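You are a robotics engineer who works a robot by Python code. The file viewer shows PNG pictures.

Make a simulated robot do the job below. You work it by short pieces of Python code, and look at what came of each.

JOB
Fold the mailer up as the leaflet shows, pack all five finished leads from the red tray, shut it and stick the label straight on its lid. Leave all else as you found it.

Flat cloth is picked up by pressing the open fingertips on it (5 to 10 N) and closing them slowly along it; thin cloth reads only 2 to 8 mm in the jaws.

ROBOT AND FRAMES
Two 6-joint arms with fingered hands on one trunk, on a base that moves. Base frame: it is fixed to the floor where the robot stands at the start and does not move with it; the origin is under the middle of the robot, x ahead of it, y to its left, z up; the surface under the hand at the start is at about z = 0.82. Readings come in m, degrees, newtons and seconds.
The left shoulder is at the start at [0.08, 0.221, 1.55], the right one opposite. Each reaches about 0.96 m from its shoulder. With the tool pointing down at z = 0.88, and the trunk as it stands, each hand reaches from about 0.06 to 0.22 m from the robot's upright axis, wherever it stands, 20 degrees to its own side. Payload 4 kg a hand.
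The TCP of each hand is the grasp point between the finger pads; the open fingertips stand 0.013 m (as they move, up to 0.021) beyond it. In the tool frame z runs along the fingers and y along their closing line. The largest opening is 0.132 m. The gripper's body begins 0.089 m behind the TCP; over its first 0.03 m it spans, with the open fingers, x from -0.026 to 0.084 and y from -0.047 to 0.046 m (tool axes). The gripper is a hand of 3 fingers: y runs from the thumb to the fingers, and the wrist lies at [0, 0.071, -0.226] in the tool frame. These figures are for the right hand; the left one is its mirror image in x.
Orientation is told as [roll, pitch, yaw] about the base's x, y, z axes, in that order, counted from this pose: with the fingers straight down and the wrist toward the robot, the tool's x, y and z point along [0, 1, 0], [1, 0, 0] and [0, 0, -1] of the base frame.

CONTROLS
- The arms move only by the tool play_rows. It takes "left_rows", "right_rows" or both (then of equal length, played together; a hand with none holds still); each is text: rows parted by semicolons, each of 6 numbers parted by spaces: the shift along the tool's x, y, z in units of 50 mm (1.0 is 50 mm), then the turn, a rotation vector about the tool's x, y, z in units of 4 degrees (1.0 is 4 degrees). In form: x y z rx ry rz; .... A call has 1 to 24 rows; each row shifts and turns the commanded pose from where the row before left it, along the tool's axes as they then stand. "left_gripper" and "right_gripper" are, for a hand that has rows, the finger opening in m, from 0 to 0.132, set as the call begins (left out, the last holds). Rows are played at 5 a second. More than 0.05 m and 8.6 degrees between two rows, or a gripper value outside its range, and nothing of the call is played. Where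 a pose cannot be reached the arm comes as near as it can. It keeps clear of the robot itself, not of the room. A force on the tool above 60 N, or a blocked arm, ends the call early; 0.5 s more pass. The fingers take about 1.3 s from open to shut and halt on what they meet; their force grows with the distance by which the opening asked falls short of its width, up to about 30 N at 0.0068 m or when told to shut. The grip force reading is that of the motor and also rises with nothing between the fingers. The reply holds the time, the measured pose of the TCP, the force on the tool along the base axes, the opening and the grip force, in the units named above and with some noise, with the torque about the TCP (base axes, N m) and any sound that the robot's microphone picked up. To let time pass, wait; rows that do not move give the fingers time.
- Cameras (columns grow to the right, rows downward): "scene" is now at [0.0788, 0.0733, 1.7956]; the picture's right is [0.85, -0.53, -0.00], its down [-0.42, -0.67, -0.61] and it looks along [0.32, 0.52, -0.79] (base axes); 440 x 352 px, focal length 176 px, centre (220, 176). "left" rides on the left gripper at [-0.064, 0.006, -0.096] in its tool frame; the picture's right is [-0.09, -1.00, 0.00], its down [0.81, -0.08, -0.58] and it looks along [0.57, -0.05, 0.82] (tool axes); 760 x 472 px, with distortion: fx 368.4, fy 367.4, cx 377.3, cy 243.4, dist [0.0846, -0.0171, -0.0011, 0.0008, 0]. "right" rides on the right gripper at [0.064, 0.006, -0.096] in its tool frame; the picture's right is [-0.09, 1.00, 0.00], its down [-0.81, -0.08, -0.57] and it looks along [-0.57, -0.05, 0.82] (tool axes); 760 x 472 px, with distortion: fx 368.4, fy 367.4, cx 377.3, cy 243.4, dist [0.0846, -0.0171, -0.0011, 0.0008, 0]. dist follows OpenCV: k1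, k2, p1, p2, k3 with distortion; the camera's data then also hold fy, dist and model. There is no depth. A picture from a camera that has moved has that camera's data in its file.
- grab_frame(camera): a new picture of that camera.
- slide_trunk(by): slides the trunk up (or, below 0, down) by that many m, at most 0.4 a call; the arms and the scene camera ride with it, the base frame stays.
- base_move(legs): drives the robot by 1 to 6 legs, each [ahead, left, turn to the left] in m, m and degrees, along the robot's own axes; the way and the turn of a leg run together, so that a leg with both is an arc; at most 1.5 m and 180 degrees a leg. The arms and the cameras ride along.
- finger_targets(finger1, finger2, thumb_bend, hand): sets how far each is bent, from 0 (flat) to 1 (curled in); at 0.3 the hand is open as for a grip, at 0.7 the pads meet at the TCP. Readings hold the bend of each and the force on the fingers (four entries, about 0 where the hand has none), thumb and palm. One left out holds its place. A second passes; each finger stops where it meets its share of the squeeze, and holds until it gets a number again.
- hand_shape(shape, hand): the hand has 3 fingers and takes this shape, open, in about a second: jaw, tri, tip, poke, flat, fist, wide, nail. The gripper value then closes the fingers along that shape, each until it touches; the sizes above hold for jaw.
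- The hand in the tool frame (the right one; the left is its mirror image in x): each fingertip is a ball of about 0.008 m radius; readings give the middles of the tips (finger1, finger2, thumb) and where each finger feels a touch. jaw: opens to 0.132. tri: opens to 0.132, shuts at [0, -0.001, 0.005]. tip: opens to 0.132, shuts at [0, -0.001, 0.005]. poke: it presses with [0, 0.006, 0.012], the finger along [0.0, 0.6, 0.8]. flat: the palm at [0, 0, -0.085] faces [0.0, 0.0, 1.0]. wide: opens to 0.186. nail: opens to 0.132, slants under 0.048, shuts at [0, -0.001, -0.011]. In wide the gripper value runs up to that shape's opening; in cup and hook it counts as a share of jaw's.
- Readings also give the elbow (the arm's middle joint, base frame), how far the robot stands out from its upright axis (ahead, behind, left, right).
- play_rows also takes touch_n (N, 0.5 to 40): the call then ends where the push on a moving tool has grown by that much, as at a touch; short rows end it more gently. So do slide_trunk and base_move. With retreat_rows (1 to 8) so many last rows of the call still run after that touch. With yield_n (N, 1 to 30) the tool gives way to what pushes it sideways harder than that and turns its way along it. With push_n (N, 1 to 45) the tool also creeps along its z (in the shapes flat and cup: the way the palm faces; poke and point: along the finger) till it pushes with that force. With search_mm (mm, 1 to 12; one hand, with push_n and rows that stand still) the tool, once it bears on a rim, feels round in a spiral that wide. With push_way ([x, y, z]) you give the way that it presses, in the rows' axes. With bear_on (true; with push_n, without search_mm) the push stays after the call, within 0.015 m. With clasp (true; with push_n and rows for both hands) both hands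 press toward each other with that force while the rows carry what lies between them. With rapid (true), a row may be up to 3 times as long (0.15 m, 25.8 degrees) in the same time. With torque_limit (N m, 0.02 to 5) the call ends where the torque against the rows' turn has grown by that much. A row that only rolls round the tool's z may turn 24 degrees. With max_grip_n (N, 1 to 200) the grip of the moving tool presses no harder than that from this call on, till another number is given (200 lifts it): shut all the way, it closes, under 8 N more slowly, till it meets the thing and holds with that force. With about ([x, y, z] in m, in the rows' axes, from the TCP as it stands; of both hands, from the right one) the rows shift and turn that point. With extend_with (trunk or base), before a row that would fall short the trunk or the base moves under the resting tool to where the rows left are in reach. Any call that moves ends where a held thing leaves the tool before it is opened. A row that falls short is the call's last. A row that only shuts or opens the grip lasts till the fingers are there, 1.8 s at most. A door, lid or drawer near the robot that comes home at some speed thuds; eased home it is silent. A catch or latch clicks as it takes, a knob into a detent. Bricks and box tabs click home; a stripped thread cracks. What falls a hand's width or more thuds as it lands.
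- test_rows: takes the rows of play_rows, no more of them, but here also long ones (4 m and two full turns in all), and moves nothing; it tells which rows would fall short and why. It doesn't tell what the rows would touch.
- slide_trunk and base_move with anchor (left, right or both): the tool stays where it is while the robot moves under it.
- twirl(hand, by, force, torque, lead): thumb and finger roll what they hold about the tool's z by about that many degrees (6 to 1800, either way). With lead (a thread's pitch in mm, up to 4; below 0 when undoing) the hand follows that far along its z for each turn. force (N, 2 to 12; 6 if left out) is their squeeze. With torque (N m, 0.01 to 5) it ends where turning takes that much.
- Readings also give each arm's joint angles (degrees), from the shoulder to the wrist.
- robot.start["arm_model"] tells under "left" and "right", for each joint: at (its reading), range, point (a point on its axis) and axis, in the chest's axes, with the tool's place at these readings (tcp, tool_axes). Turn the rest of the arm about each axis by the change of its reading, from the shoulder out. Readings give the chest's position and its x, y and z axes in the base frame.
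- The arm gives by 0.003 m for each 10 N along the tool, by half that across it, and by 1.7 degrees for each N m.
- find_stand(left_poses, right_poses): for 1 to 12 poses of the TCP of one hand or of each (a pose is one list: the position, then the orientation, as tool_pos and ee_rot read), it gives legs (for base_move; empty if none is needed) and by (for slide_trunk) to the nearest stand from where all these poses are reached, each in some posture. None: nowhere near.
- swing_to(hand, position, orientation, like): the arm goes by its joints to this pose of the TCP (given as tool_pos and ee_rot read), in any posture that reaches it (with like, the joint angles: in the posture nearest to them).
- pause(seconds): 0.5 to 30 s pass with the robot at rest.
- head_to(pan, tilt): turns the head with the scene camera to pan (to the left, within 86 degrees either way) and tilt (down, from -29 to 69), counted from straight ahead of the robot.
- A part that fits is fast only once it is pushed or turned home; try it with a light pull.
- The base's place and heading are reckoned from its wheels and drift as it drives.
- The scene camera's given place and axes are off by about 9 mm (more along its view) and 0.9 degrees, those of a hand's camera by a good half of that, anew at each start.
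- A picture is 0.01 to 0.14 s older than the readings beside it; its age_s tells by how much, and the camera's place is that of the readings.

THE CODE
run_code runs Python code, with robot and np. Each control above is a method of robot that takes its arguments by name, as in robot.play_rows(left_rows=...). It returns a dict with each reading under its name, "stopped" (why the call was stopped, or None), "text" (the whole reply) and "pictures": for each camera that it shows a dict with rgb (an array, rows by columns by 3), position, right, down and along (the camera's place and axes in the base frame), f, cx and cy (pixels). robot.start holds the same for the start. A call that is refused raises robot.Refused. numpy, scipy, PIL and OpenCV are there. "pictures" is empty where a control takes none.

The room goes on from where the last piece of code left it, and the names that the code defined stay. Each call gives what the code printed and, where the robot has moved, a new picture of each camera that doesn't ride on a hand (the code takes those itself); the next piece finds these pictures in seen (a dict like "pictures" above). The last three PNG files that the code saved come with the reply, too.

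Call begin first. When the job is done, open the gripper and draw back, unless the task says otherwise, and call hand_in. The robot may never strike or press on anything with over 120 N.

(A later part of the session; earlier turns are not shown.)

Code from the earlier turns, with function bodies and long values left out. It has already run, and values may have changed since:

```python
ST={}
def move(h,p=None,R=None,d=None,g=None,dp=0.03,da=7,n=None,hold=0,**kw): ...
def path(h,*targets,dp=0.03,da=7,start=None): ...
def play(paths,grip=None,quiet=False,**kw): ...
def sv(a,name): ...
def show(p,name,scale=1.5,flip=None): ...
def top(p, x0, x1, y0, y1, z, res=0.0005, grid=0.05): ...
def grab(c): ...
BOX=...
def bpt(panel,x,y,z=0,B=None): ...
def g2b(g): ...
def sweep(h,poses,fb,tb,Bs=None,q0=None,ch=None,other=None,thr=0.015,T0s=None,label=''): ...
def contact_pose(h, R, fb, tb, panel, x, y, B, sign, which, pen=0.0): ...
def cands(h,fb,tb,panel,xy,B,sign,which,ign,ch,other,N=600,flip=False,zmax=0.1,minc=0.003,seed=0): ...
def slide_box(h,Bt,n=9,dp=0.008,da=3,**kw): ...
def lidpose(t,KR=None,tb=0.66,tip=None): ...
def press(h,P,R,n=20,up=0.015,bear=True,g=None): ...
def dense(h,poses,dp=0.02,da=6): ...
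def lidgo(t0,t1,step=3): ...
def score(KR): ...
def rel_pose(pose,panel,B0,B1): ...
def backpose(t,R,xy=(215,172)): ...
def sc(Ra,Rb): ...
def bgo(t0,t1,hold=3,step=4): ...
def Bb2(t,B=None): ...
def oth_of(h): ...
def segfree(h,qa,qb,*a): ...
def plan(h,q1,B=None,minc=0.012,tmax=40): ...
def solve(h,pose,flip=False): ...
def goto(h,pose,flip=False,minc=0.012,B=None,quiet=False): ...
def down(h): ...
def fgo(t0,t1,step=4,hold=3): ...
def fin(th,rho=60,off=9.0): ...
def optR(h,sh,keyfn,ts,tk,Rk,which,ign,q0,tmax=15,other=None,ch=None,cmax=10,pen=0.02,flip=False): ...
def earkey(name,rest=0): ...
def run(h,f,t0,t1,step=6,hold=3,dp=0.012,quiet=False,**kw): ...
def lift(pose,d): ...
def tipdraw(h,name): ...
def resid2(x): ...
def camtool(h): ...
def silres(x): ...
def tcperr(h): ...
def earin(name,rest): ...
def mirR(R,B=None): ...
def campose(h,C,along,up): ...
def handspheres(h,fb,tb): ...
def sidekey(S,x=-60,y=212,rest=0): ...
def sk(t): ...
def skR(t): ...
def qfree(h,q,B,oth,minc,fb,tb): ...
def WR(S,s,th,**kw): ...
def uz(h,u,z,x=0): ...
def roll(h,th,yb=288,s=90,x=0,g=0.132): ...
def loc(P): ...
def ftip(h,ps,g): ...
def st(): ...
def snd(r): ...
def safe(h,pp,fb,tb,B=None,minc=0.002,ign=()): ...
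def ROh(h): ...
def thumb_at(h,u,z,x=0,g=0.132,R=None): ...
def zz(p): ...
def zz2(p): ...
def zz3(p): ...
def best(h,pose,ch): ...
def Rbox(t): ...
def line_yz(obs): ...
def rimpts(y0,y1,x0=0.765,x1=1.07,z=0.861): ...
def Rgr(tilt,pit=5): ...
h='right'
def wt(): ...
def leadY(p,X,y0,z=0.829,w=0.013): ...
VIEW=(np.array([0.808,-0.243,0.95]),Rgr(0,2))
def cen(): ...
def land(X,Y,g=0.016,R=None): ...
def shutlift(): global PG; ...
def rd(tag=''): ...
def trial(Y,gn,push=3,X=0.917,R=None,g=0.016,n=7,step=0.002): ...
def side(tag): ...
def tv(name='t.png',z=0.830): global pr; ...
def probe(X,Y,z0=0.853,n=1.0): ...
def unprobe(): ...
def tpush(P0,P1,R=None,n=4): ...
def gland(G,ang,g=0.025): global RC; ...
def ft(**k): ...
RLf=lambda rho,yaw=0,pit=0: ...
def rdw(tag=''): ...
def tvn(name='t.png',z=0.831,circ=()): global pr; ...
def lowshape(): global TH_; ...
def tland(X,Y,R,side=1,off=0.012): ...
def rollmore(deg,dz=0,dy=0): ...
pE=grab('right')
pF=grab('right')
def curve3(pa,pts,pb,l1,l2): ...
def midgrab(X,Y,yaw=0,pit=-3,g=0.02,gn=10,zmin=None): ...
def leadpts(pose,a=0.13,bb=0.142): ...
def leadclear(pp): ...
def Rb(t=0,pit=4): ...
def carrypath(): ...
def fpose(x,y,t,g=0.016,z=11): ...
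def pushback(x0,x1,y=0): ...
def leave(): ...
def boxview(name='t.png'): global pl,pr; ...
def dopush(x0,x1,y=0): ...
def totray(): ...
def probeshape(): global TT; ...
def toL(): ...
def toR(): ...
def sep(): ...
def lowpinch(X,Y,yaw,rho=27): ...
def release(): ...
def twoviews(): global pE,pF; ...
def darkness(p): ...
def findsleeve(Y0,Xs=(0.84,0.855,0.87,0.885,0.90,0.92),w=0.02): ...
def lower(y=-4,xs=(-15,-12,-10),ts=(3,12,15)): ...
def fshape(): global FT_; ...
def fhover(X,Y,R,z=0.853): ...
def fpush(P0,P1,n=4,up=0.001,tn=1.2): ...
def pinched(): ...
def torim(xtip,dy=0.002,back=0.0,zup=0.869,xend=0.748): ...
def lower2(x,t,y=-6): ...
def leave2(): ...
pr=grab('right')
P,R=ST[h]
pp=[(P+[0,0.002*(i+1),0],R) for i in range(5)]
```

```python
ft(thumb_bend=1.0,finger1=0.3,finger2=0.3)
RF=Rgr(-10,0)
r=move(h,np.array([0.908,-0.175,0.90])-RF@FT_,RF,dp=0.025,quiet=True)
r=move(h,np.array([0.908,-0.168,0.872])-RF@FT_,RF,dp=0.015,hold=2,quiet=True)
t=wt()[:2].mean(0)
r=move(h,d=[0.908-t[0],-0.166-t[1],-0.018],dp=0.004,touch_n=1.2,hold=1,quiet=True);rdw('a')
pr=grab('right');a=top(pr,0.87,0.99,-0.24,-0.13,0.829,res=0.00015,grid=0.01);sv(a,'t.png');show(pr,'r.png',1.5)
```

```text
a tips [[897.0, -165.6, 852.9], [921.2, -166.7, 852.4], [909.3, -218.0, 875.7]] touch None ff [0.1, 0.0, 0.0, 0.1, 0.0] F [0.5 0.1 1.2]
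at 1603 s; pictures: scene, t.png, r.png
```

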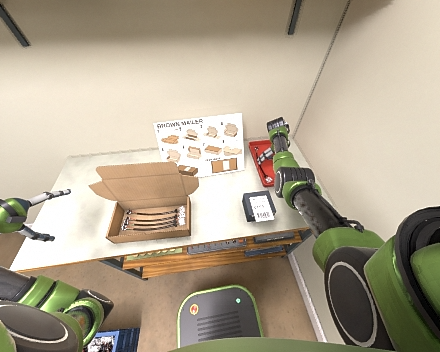

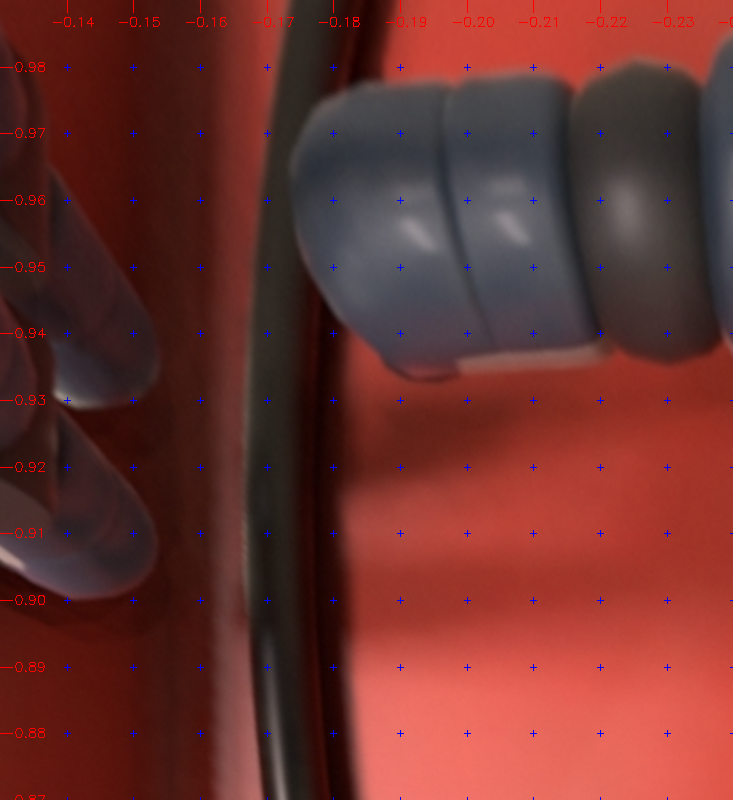

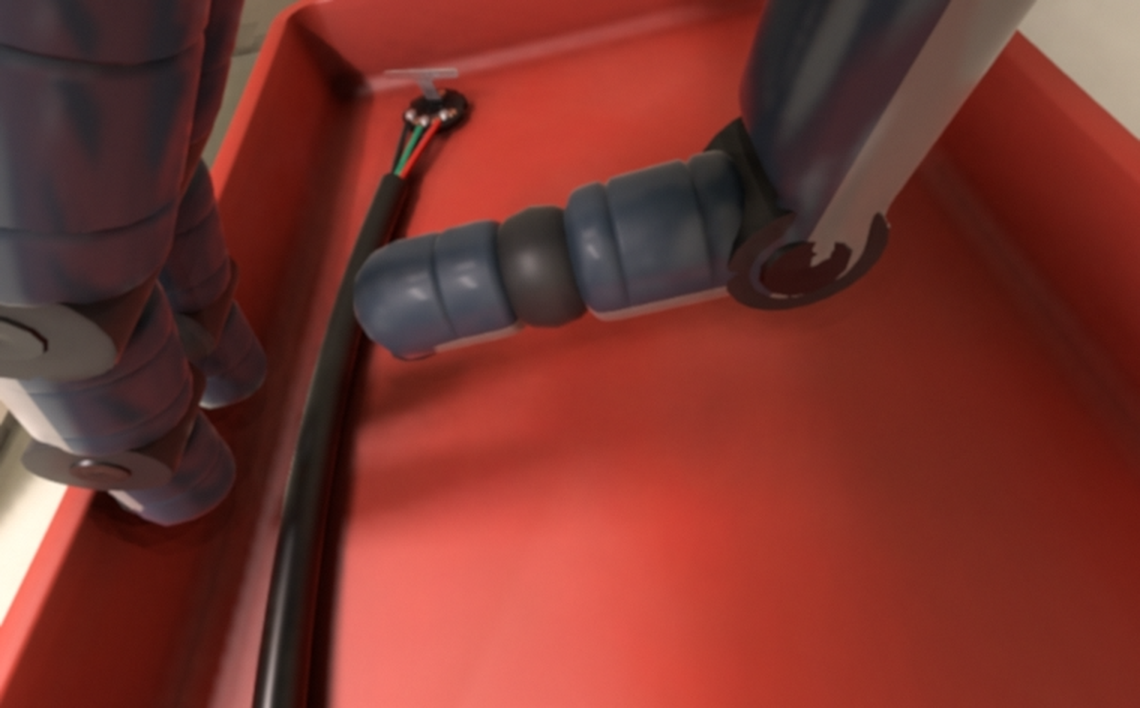

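```python
t=wt()[:2].mean(0)
r=move(h,d=[0,-0.1622-t[1],-0.008],dp=0.002,touch_n=1.5,quiet=True);rdw('b')
if not r['stopped']:
    r=move(h,d=[0,0,-0.012],dp=0.0015,touch_n=1.2,quiet=True);rdw('c')
pr=grab('right');show(pr,'r.png',1.5)
```

```text
b tips [[895.0, -163.7, 844.7], [919.2, -164.7, 844.2], [907.2, -216.0, 867.5]] touch None ff [0.0, 0.1, 0.0, 0.0, 0.1] F [0.3 1.  0.3]
c tips [[897.0, -161.9, 832.7], [921.1, -162.9, 832.2], [909.3, -214.2, 855.5]] touch None ff [0.2, 0.0, 0.0, 0.0, 0.1] F [-0.4  0.  -0.2]
at 1606 s; pictures: scene, r.png
```

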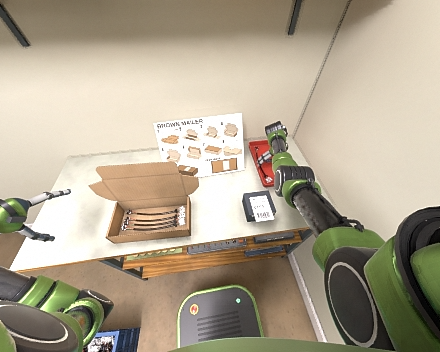

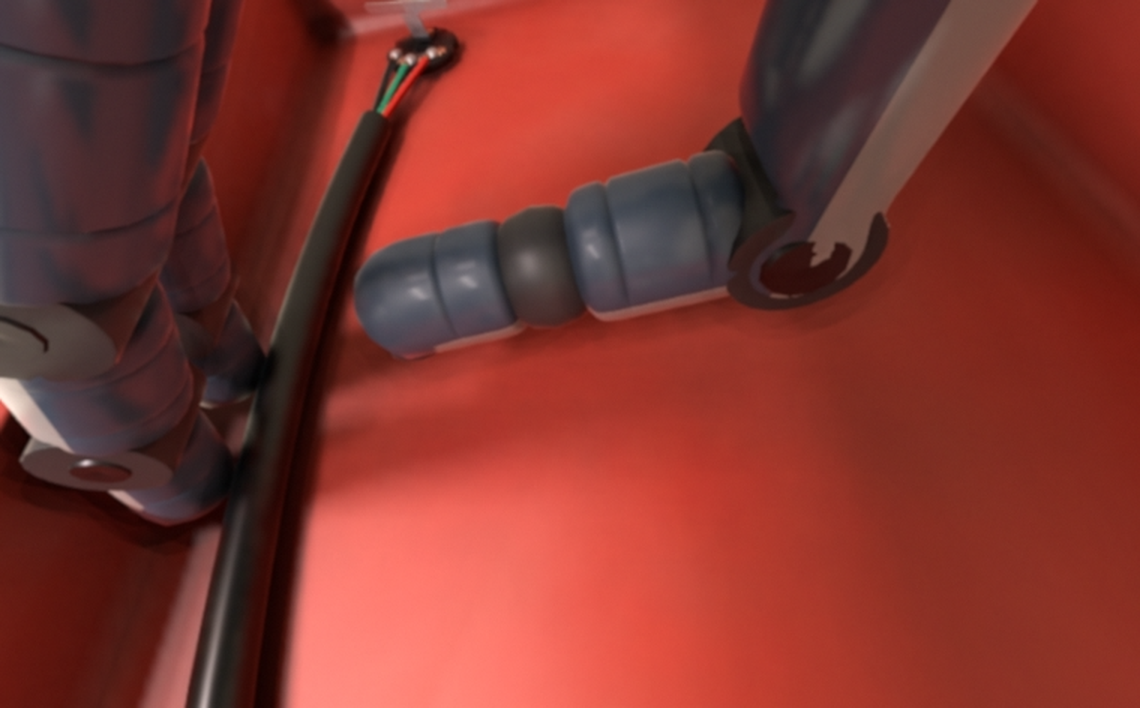

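```python
P,R=ST[h];T0=P+R@FT_
ds=np.arange(0.003,0.096,0.003)
pp=[]
for d in ds:
    Rr=Rgr(np.interp(d,[0.015,0.06],[-10,12]),0);pp.append((T0+[-0.003*d/0.096,-d,0.0008]-Rr@FT_,Rr))
r=play({h:pp},touch_n=2.5,quiet=True);rdw('pushed')
r=move(h,d=[0,0.004,0.025],dp=0.012,quiet=True)
r=move(h,*VIEW,quiet=True);r=move(h,g=0.132,hold=5,quiet=True);tv()
```

```text
pushed tips [[891.8, -253.6, 831.5], [916.0, -254.6, 831.4], [904.1, -293.5, 872.2]] touch [[892.3, -261.2, 828.9], None, None] ff [0.3, 0.2, 0.1, 0.0, 0.0] F [0.5 0.6 0.4]
at 1617 s; pictures: scene, t.png
```

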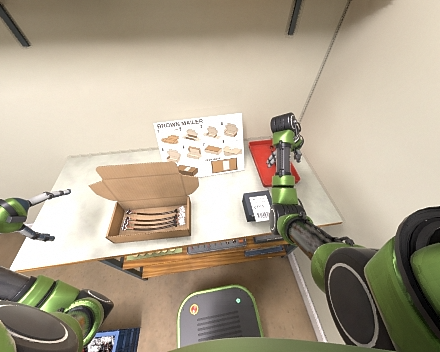

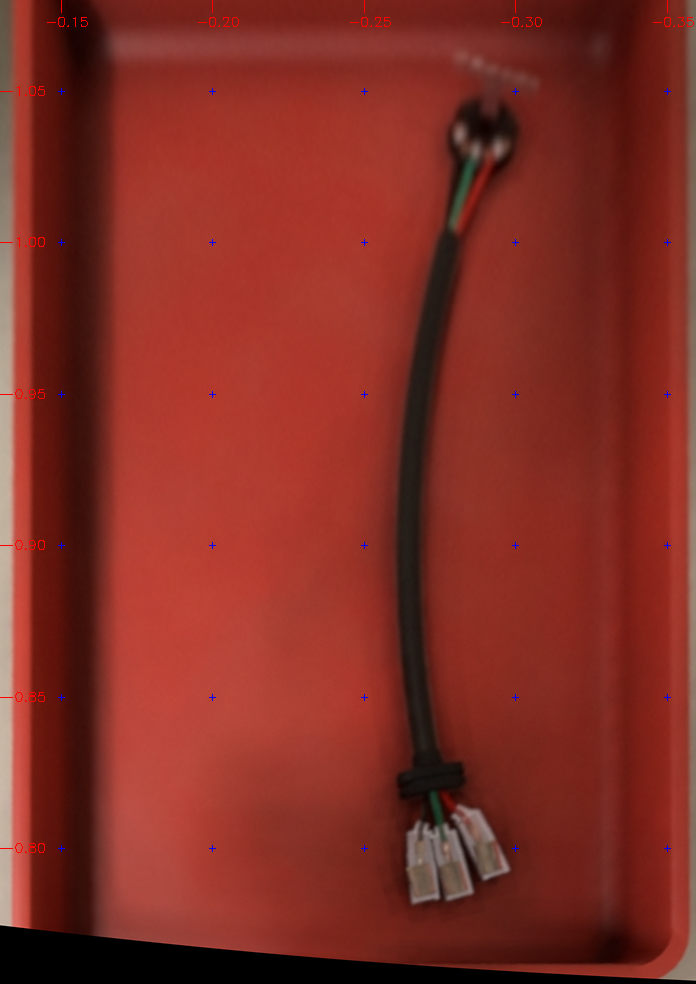

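```python
toL()
ok=lowpinch(0.864,-0.2665,4);print(ok)
pr=grab('right');show(pr,'r.png',1.5)
```

```text
right n 29 min [ 0.8193 -0.2664  0.9289] max [ 0.9281 -0.2211  0.9675]
[[0.0347, 0.0061], [0.0344, 0.0053], [0.0075, -0.0046]]
!! stopped in row 10 (right hand): the force on the tool changed by as much as was asked; the commanded pose now lies on the row's line, as far along as the tool got
landed tips [[874.8, -279.5, 833.9], [851.4, -281.8, 836.4], [860.8, -253.2, 832.4]] touch [None, None, [861.9, -253.6, 824.1]] ff [0.1, 0.0, 0.0, 0.0, 0.4] F [-0.4  0.3  0. ]
shut tips [[874.7, -276.6, 831.9], [850.5, -277.4, 832.7], [861.0, -254.4, 832.5]] touch [[874.4, -274.1, 826.6], [849.6, -271.3, 829.9], [861.7, -261.3, 829.9]] ff [1.5, 1.0, 0.0, 0.0, 0.5] F [ 0.6 -1.   2.2]
sep 22.7 1.9
rolled tips [[874.4, -275.5, 832.3], [850.8, -277.2, 832.6], [861.0, -255.1, 834.6]] touch [[874.7, -268.9, 829.5], [850.1, -270.0, 829.1], [861.7, -261.7, 830.0]] ff [1.0, 0.7, 0.1, 0.1, 1.4] F [-0.1 -0.3  0.5]
shut tips [[876.7, -275.1, 833.0], [852.4, -276.4, 833.8], [863.3, -254.8, 833.9]] touch [[875.8, -268.8, 829.4], [851.5, -270.3, 829.8], [863.0, -262.6, 830.8]] ff [1.9, 1.3, 0.0, 0.0, 1.9] F [-0.8 -1.1  0.8]
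sep 21.0 2.4
True
at 1640 s; pictures: scene, r.png
```

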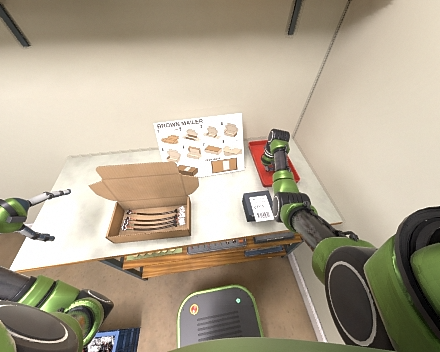

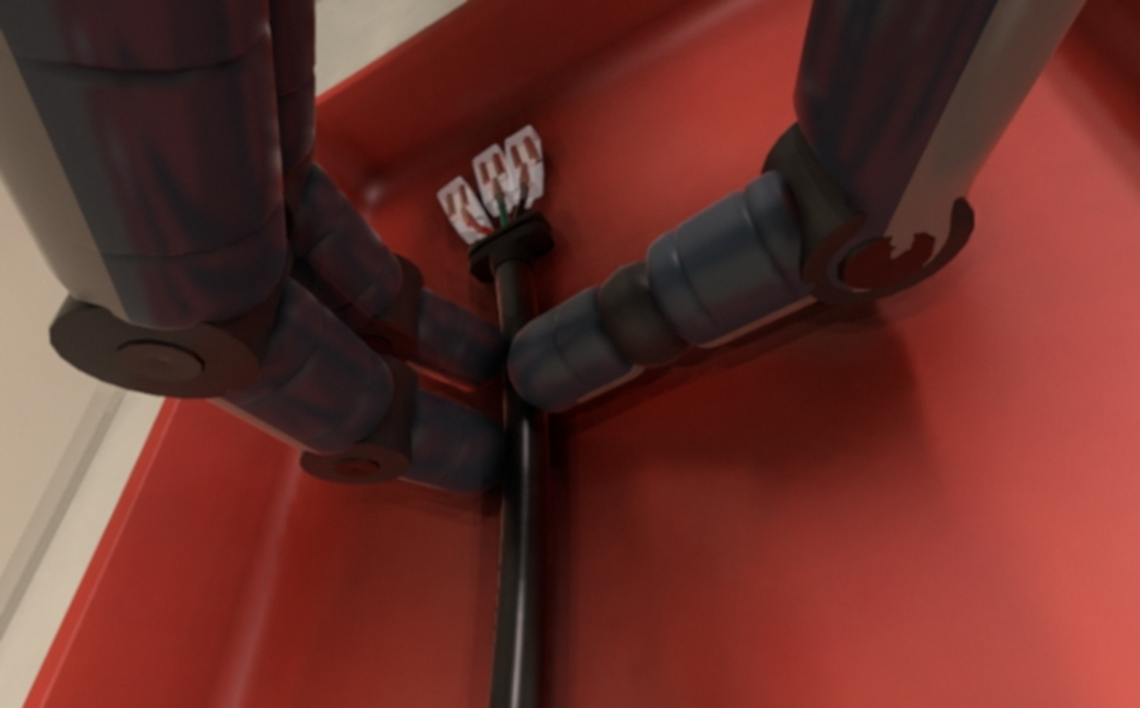

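```python
r=torim(0.781,dy=0.0);print(r['stopped'])
pr=grab('right');show(pr,'r.png',1.5)
```

```text
rim tips [[841.6, -275.3, 855.2], [818.3, -276.8, 857.1], [828.4, -255.2, 856.5]] touch [[840.6, -269.5, 851.0], [816.6, -271.0, 853.2], [830.0, -262.0, 850.8]] ff [0.8, 0.8, 0.0, 0.0, 1.8] F [ 0.6  0.4 -0.3]
None
at 1643 s; pictures: scene, r.png
```

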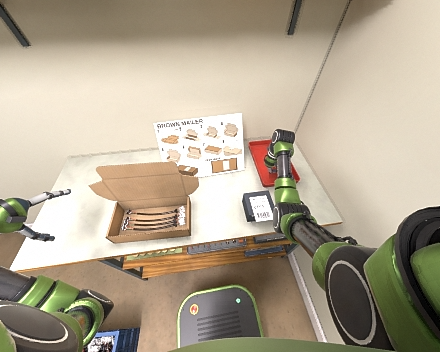

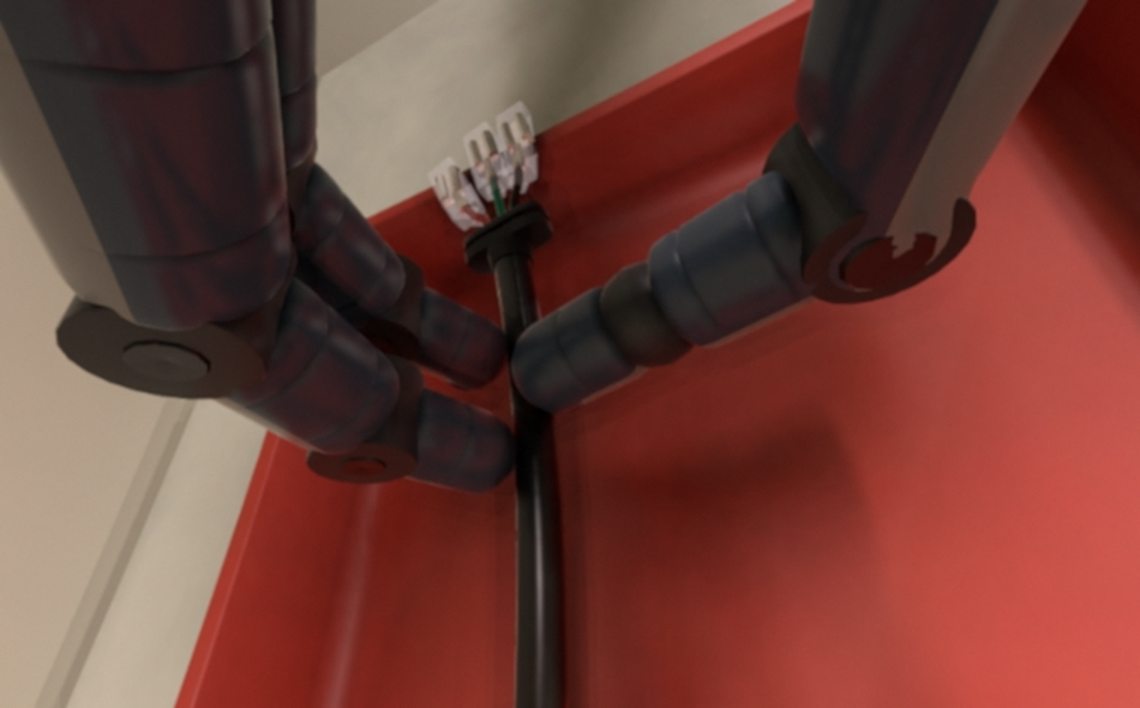

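```python
release();toR();twoviews();S=findsleeve(-0.272,Xs=(0.83,0.85,0.865,0.88,0.895,0.91));print(S)
show(pE,'r.png',1.2);show(pF,'r2.png',1.2)
```

```text
right n 30 min [ 0.8021 -0.265   0.9343] max [ 0.9326 -0.2148  0.9753]
[[ 0.83   -0.2677  0.8454]
 [ 0.85   -0.2688  0.8403]
 [ 0.865  -0.2696  0.8375]
 [ 0.88   -0.2707  0.8352]
 [ 0.895  -0.2717  0.8335]
 [ 0.91   -0.2728  0.8317]]
at 1657 s; pictures: scene, r.png, r2.png
```

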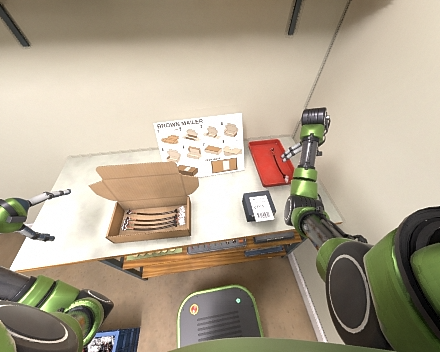

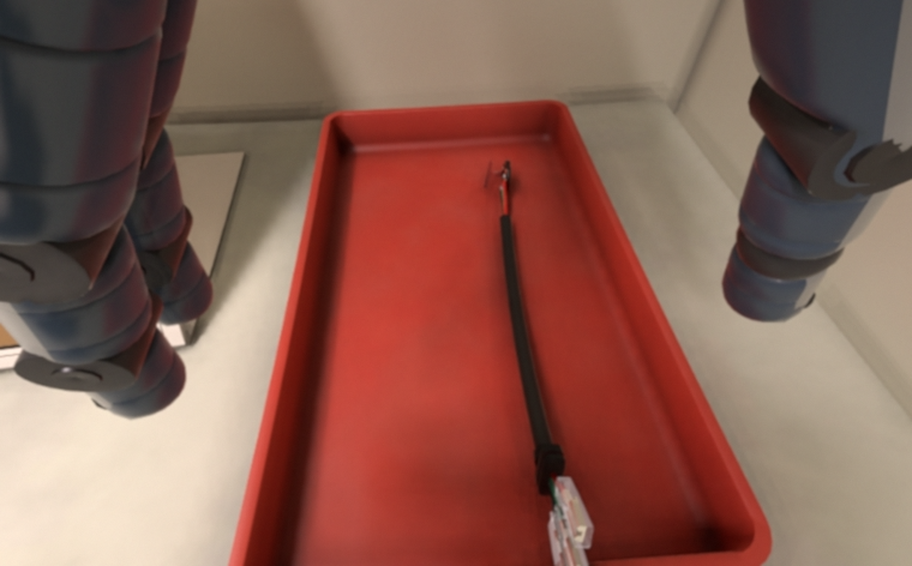

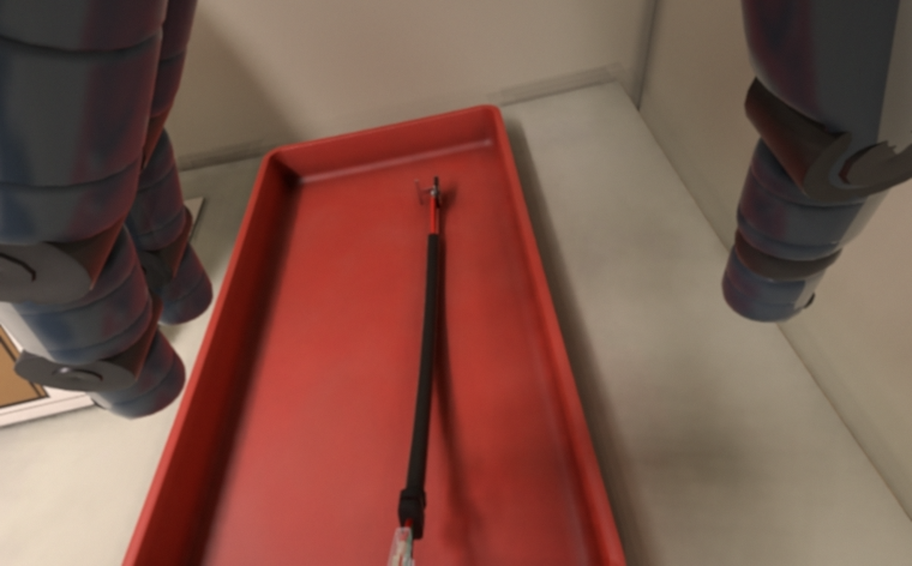

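```python
midgrab(0.875,-0.2703,-4)
pr=grab('right');show(pr,'r.png',1.5)
```

```text
!! stopped in row 10 (right hand): the force on the tool changed by as much as was asked; the commanded pose now lies on the row's line, as far along as the tool got
landed tips [[863.6, -252.6, 834.6], [887.3, -253.2, 833.2], [872.6, -289.4, 834.3]] touch None ff [0.0, 0.0, 0.0, 0.0, 0.0] F [ 1.  -0.1  0.9]
shut tips [[863.1, -259.5, 835.1], [887.8, -260.7, 833.0], [873.8, -280.5, 835.6]] touch [[863.6, -264.9, 835.5], [886.5, -266.5, 833.7], [874.1, -276.0, 834.6]] ff [4.3, 4.5, 0.0, 0.0, 8.9] F [ 0.4 -0.2 -0.4]
10.5
0 tips [[864.7, -259.2, 841.7], [889.4, -260.4, 839.6], [875.4, -280.2, 842.2]] touch [[865.3, -265.6, 841.7], [887.6, -266.9, 839.5], [876.2, -274.7, 841.0]] ff [4.5, 4.5, 0.0, 0.0, 8.8] F [0.2 0.3 0.8]
1 tips [[864.4, -260.2, 849.5], [889.1, -261.5, 847.4], [875.0, -281.2, 849.8]] touch [[865.1, -265.5, 849.7], [887.4, -267.9, 847.8], [875.5, -275.5, 848.7]] ff [4.5, 4.3, 0.0, 0.0, 8.8] F [0.6 0.  0.2]
2 tips [[864.6, -260.5, 854.7], [889.2, -261.9, 852.6], [875.1, -281.5, 855.0]] touch [[865.2, -266.0, 855.4], [886.8, -267.4, 852.3], [875.5, -275.7, 853.6]] ff [4.4, 4.2, 0.0, 0.0, 8.8] F [-0.8 -1.1  0.4]
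at 1667 s; pictures: scene, r.png
```

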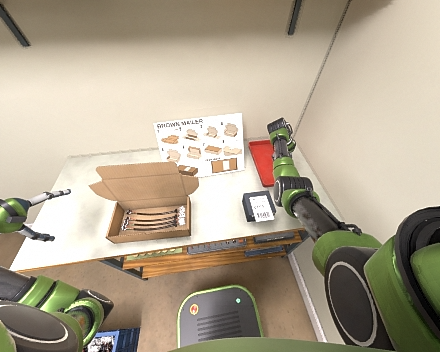

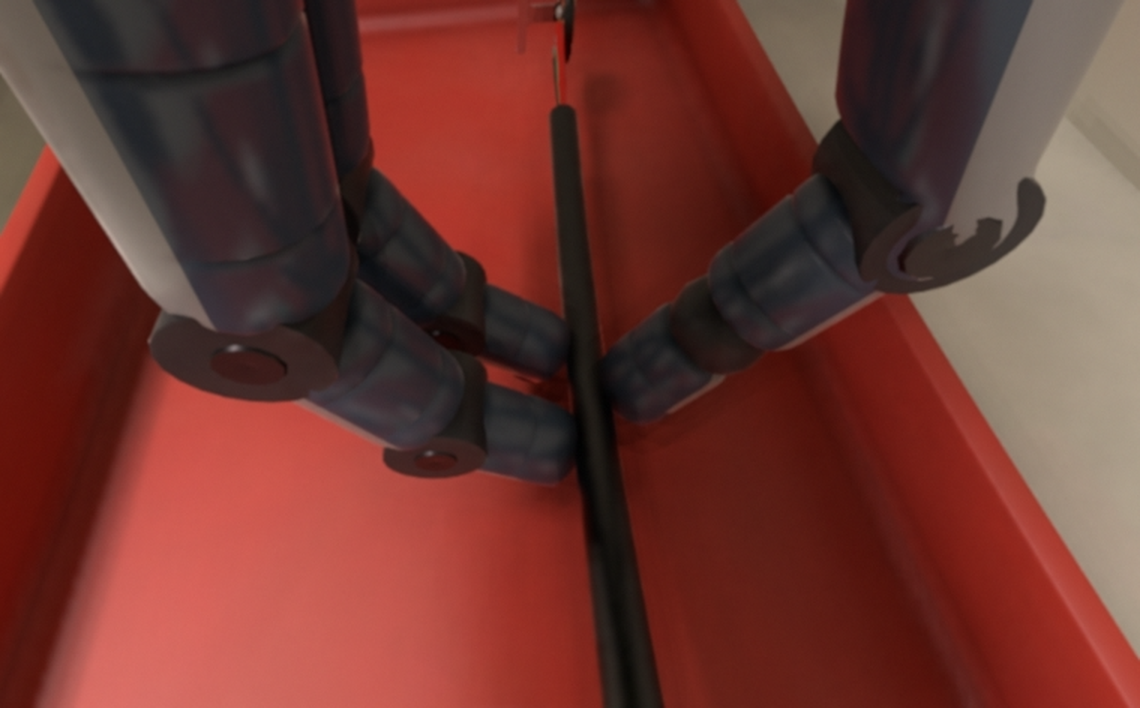

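```python
bb=g2b(0.005);pp=carrypath();print(leadclear(pp))
r=play({h:safe(h,pp,bb,bb,minc=0.0,ign=('table','tray'))},quiet=True);print(r['stopped']);st()
for x,t in ((18,-5),(20,-8),(22,-10)):
  pp=path(h,(bpt('floor',5,-5,85),Rb(t*0.5)),(bpt('floor',x-4,-5,60),Rb(t)),(bpt('floor',x,-5,40),Rb(t)),(bpt('floor',x,-5,20),Rb(t)),dp=0.015)
  sweep(h,pp,g2b(0.02),g2b(0.02),[BOX]*len(pp),other=oth_of(h))
pr=grab('right');show(pr,'r.png',1.5)
```

```text
{'tray': (np.float64(0.032), 0)}
None
tcp [ -5.   -5.6 113.7] f [-14.8 -16.2 107.2] [-15.1   7.1 109.1] t [  5.4  -4.9 109.7] F [0.3 0.  0. ] ff [4.3, 4.1, 0.0, 0.0, 8.7, 0.0] gap 0.0056 M [0.02, 0.01, 0.0] []
 right q [-54, 29, 90, -31, -92, -131] -> [-53, 25, 81, -35, -77, -124] margin 23 minq2 25 bad [] | f_tip/floor 4@8, t_prox/back 5@8, t_prox/lid 5@7, f_tip/table 5@8, t_mid/back 6@8, t_mid/lid 7@7, t_tip/floor 9@8, t_tip/table 10@8
 right q [-54, 29, 91, -32, -91, -131] -> [-54, 24, 82, -38, -76, -122] margin 24 minq2 24 bad [] | f_tip/floor 3@8, f_tip/table 5@8, t_prox/back 5@8, t_prox/lid 6@8, t_mid/back 7@8, t_mid/lid 7@8, t_tip/floor 10@8, t_tip/table 11@8, f_mid/floor 14@8
 right q [-54, 29, 91, -32, -91, -131] -> [-55, 24, 82, -40, -75, -121] margin 24 minq2 24 bad [] | f_tip/floor 3@8, f_tip/table 4@8, t_prox/back 5@8, t_prox/lid 5@8, t_mid/back 7@8, t_mid/lid 7@8, t_tip/floor 10@8, t_tip/table 12@8, f_mid/floor 12@8, f_mid/table 14@8
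at 1675 s; pictures: scene, r.png
```

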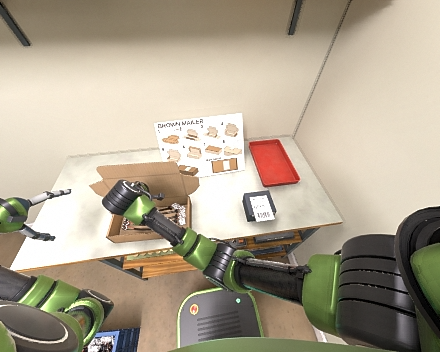

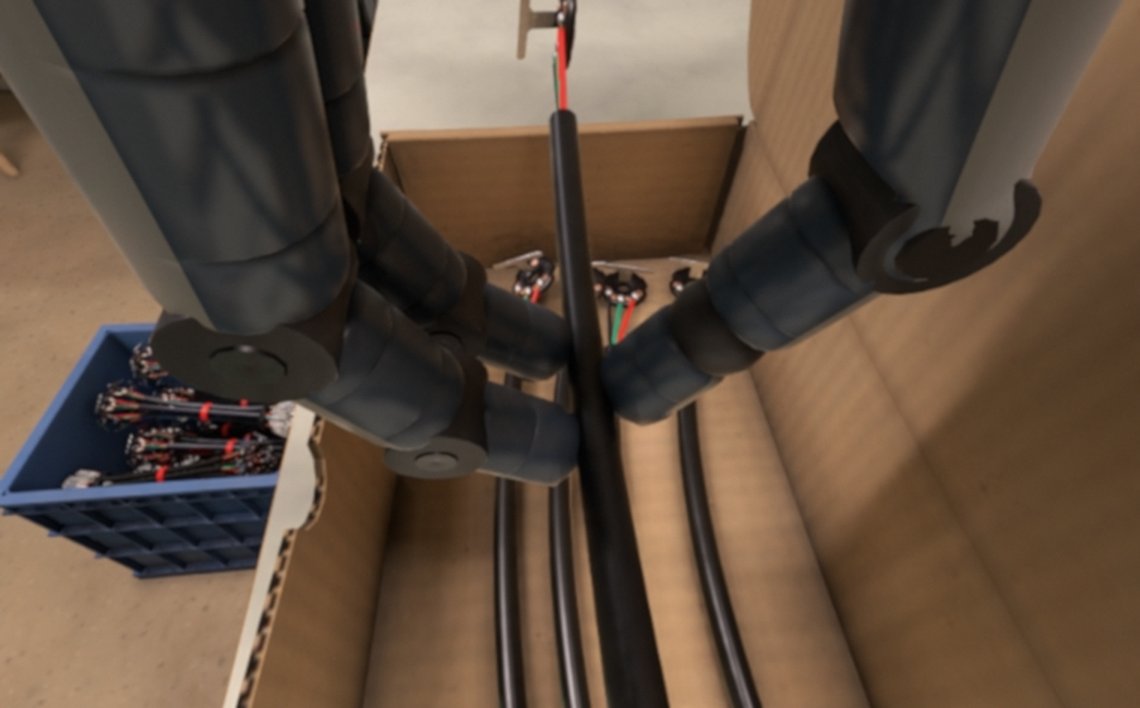

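```python
x,t=17,-3
pp=path(h,(bpt('floor',5,-4,85),Rb(t*0.5)),(bpt('floor',x-4,-4,62),Rb(t)),(bpt('floor',x,-4,44),Rb(t)),dp=0.015)
r=play({h:safe(h,pp,bb,bb,minc=0.002)},touch_n=4,quiet=True);print(r['stopped']);st()
if not r['stopped']:
    r=move(h,bpt('floor',x,-4,20),Rb(t),dp=0.002,touch_n=1.0,quiet=True);st()
pr=grab('right');show(pr,'r.png',1.5);pl=grab('left');show(pl,'l.png',2)
```

```text
None
tcp [15.8 -3.6 41.5] f [  6.3 -14.2  34.4] [ 5.9  9.1 36.5] t [26.4 -2.9 38. ] F [-0.1  0.   0.4] ff [4.5, 4.1, 0.0, 0.0, 8.6, 0.0] gap 0.0056 M [0.0, 0.0, -0.01] []
!! stopped in row 11 (right hand): the force on the tool changed by as much as was asked; the commanded pose now lies on the row's line, as far along as the tool got
tcp [14.2 -5.3 24.8] f [  4.6 -15.8  17.7] [ 4.4  7.5 19.8] t [24.8 -4.6 21.3] F [-0.2  0.9  0.5] ff [4.9, 4.0, 0.0, 0.0, 8.6, 0.0] gap 0.0056 M [-0.04, 0.01, 0.0] []
at 1681 s; pictures: scene, r.png, l.png
```

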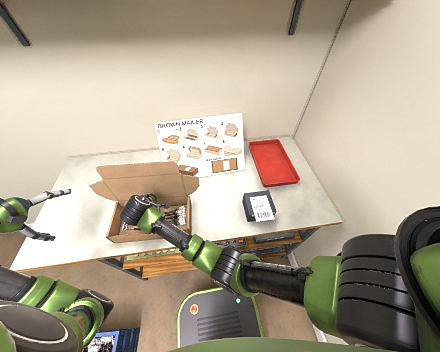

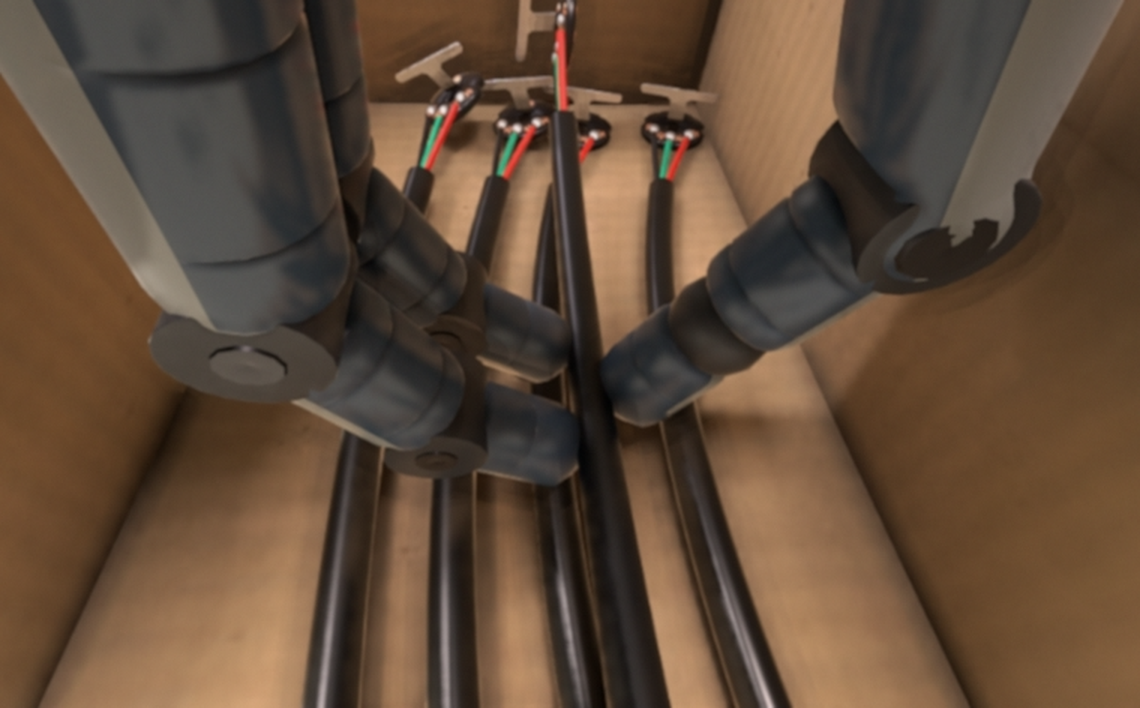

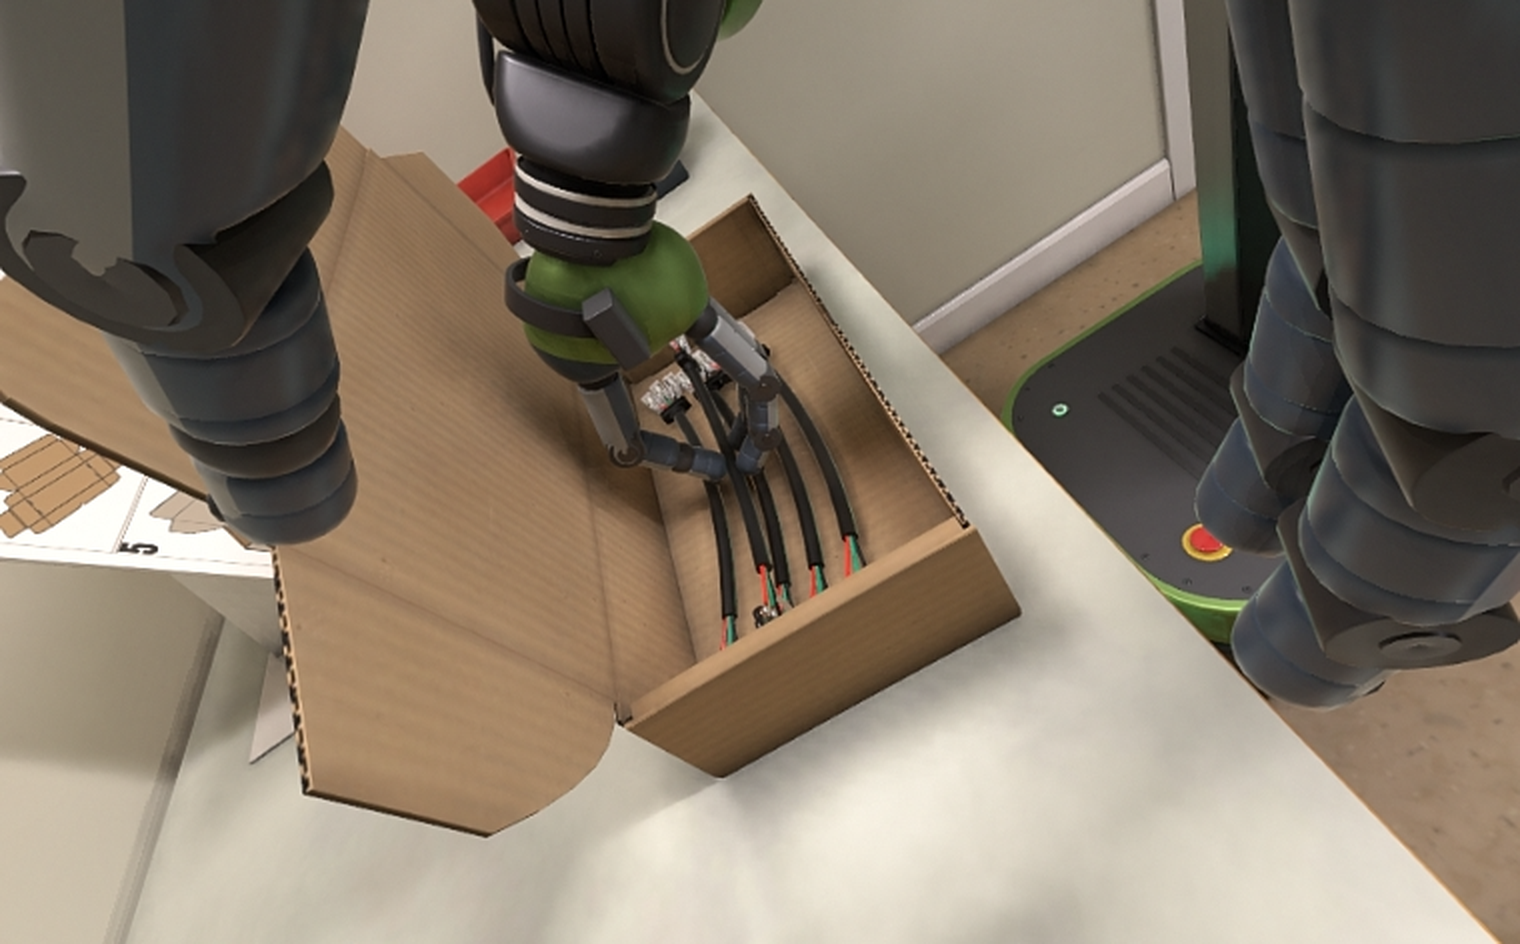

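```python
r=move(h,bpt('floor',18,-4,26),Rb(2),dp=0.002,da=1,touch_n=2.0,quiet=True);st()
r=move(h,g=0.016,hold=5,quiet=True);st()
pr=grab('right');show(pr,'r.png',1.5)
bb=g2b(0.016)
pp=path(h,(ST[h][0]+[-0.003,0,0.014],ST[h][1]),(bpt('floor',5,-8,62),Rb(0,2)),(bpt('floor',-5,-10,90),Rb(0,2)),(bpt('floor',-10,-75,135),Rb(0,0)),dp=0.02)
play({h:safe(h,pp,bb,bb,minc=-0.002,ign=('floor','table'))},quiet=True)
r=move(h,g=0.1,hold=3,quiet=True,max_grip_n=200);boxview();show(pl,'l.png',2)
```

```text
tcp [17.7 -2.7 26.3] f [  7.6 -13.3  20.1] [ 7.4 10.  22.1] t [27.9 -2.  21.9] F [ 0.6 -0.2  1. ] ff [4.4, 4.1, 0.0, 0.0, 8.5, 0.0] gap 0.0056 M [0.01, 0.02, 0.01] []
tcp [17.9 -2.7 26.6] f [  1.2 -14.1  21.6] [ 2.2  9.3 23.5] t [34.6 -1.6 22.7] F [-0.2 -0.2  0.3] ff [0.0, 0.1, 0.1, 0.0, 0.0, 0.0] gap 0.0152 M [0.0, 0.01, -0.03] []
at 1689 s; pictures: scene, r.png, t.png, l.png
```

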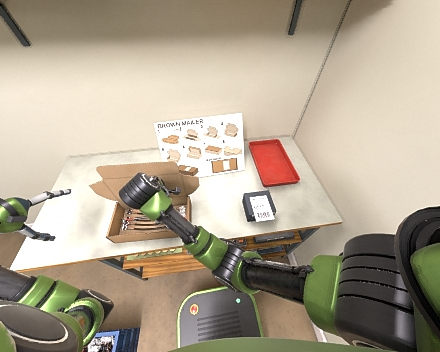

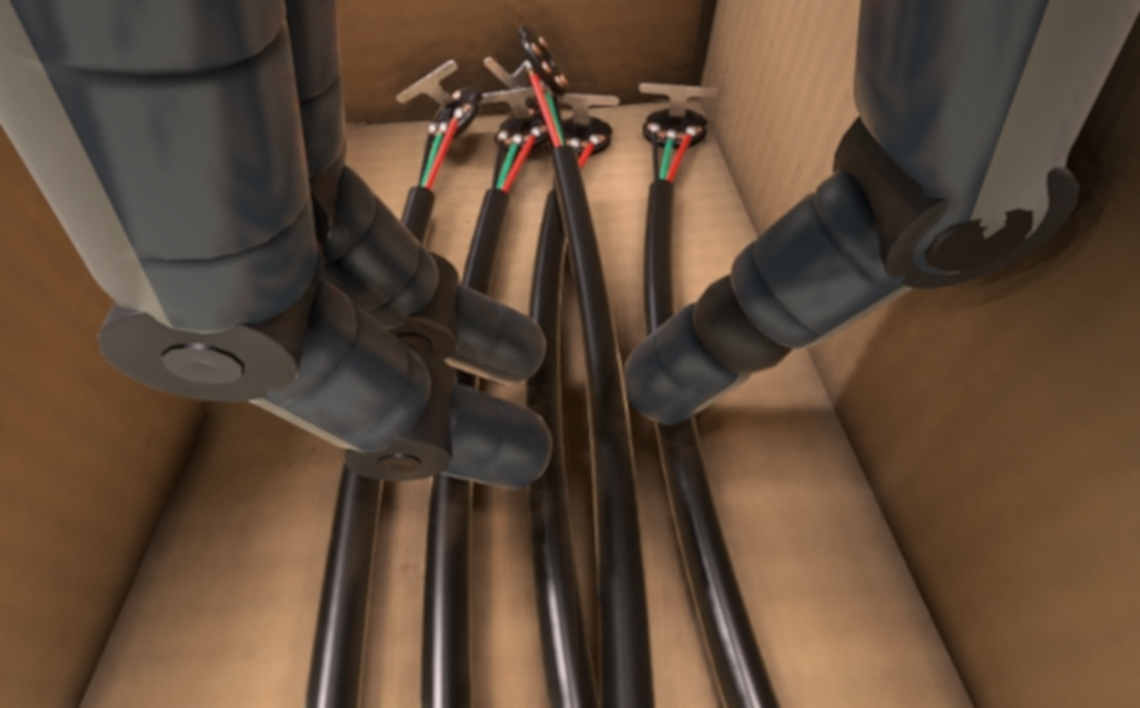

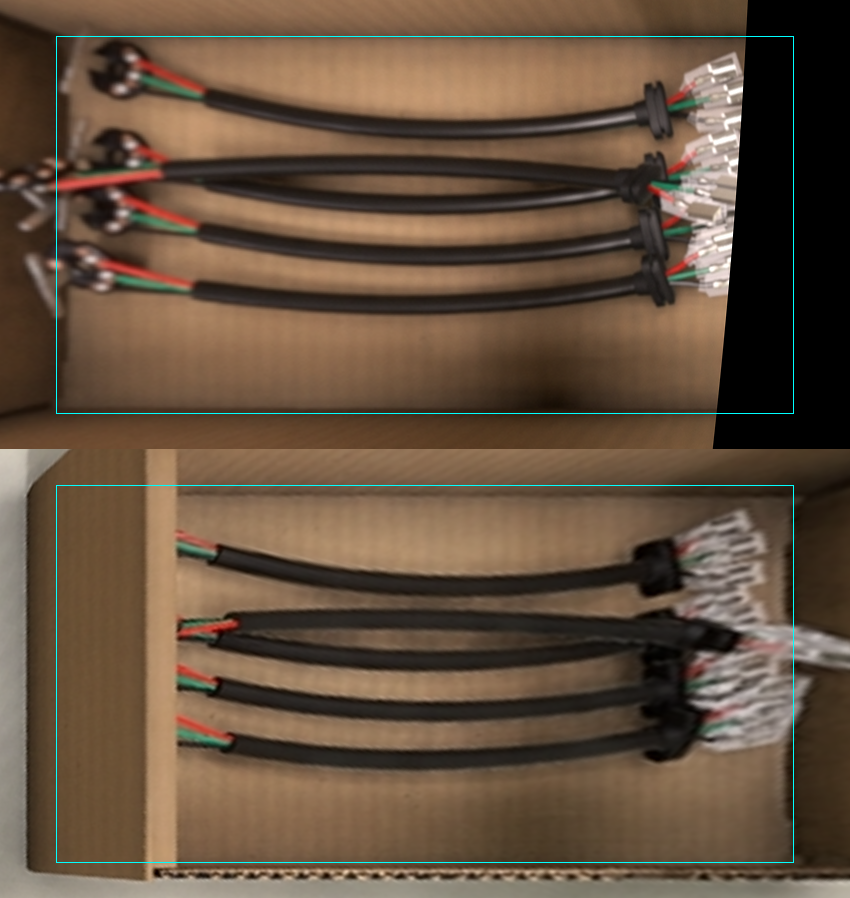

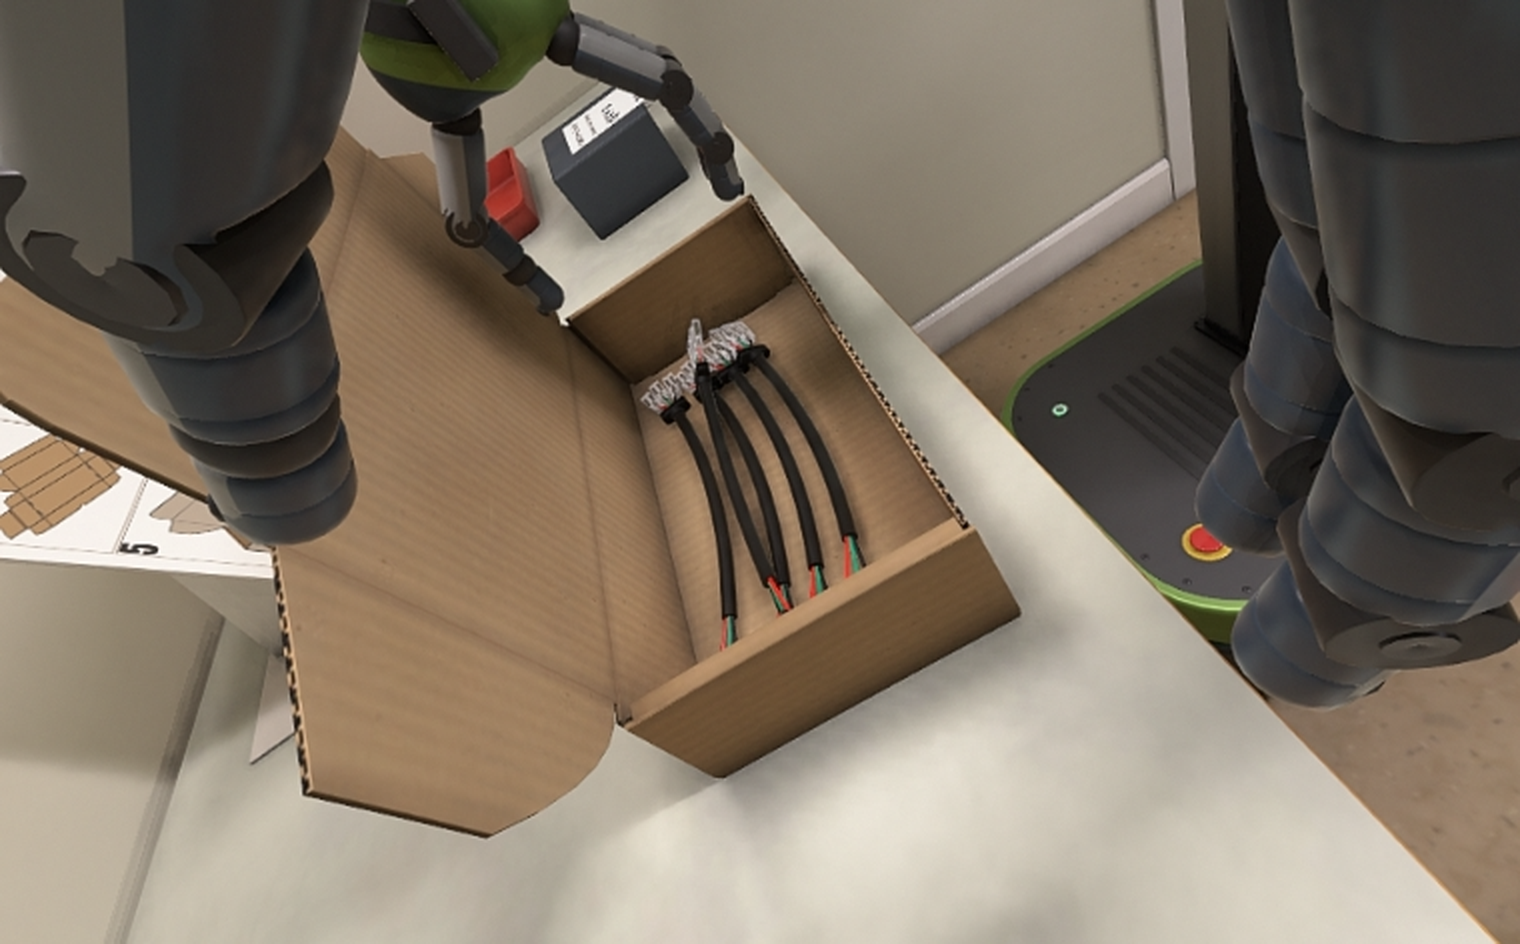

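```python
def camat(h,C,R):
    off=np.array([0.064 if h=='right' else -0.064,0.006,-0.096]);return (np.array(C)-R@off,R)
b1=g2b(0.132)
r=move(h,g=0.132,hold=1,quiet=True)
for pit in (-10,-15,-20):
  for y in (140,-140):
    ps=camat(h,bpt('floor',-25,y,235),Rb(-5,pit))
    pp=path(h,ps,dp=0.03);sweep(h,pp,b1,b1,[BOX]*len(pp),other=oth_of(h),label='%d %d'%(pit,y))
```

```text
-10 140 right q [-53, 29, 97, -33, -100, -139] -> [-66, 75, 6, -45, -76, -106] margin 4 minq2 29 bad [7, 8] | wrist/other -55@8, neck/other -22@8, palm/other -15@8, forearm/other -10@8, t_tip/lid 5@0, t_tip/dL 6@7, box/other 8@7, t_mid/lid 11@0, t_mid/dL 14@7
-10 -140 right q [-52, 25, 102, -37, -101, -143] -> [-54, 25, 101, -42, -101, -145] margin 14 minq2 25 bad [] | t_tip/lid 6@0, t_mid/lid 12@0
-15 140 right q [-53, 29, 97, -34, -100, -139] -> [-66, 75, 7, -46, -79, -108] margin 5 minq2 29 bad [7, 8] | wrist/other -60@8, neck/other -24@8, palm/other -12@8, forearm/other -11@8, t_tip/lid 5@0, t_tip/dL 6@7, t_mid/lid 11@0, box/other 12@7, t_mid/dL 13@7
-15 -140 right q [-52, 26, 102, -36, -102, -143] -> [-54, 25, 99, -46, -102, -147] margin 13 minq2 25 bad [] | t_tip/lid 5@0, t_mid/lid 11@0
-20 140 right q [-53, 29, 97, -34, -100, -139] -> [-66, 64, 29, -46, -90, -119] margin 15 minq2 29 bad [7, 8] | wrist/other -65@8, neck/other -22@8, palm/other -7@8, forearm/other -5@8, t_tip/lid 5@0, t_tip/dL 6@8, t_mid/lid 11@0, t_mid/dL 13@7
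-20 -140 right q [-52, 26, 101, -37, -102, -144] -> [-55, 26, 96, -49, -103, -149] margin 12 minq2 26 bad [] | t_tip/lid 5@0, t_mid/lid 11@0
at 1690 s; pictures: scene
```

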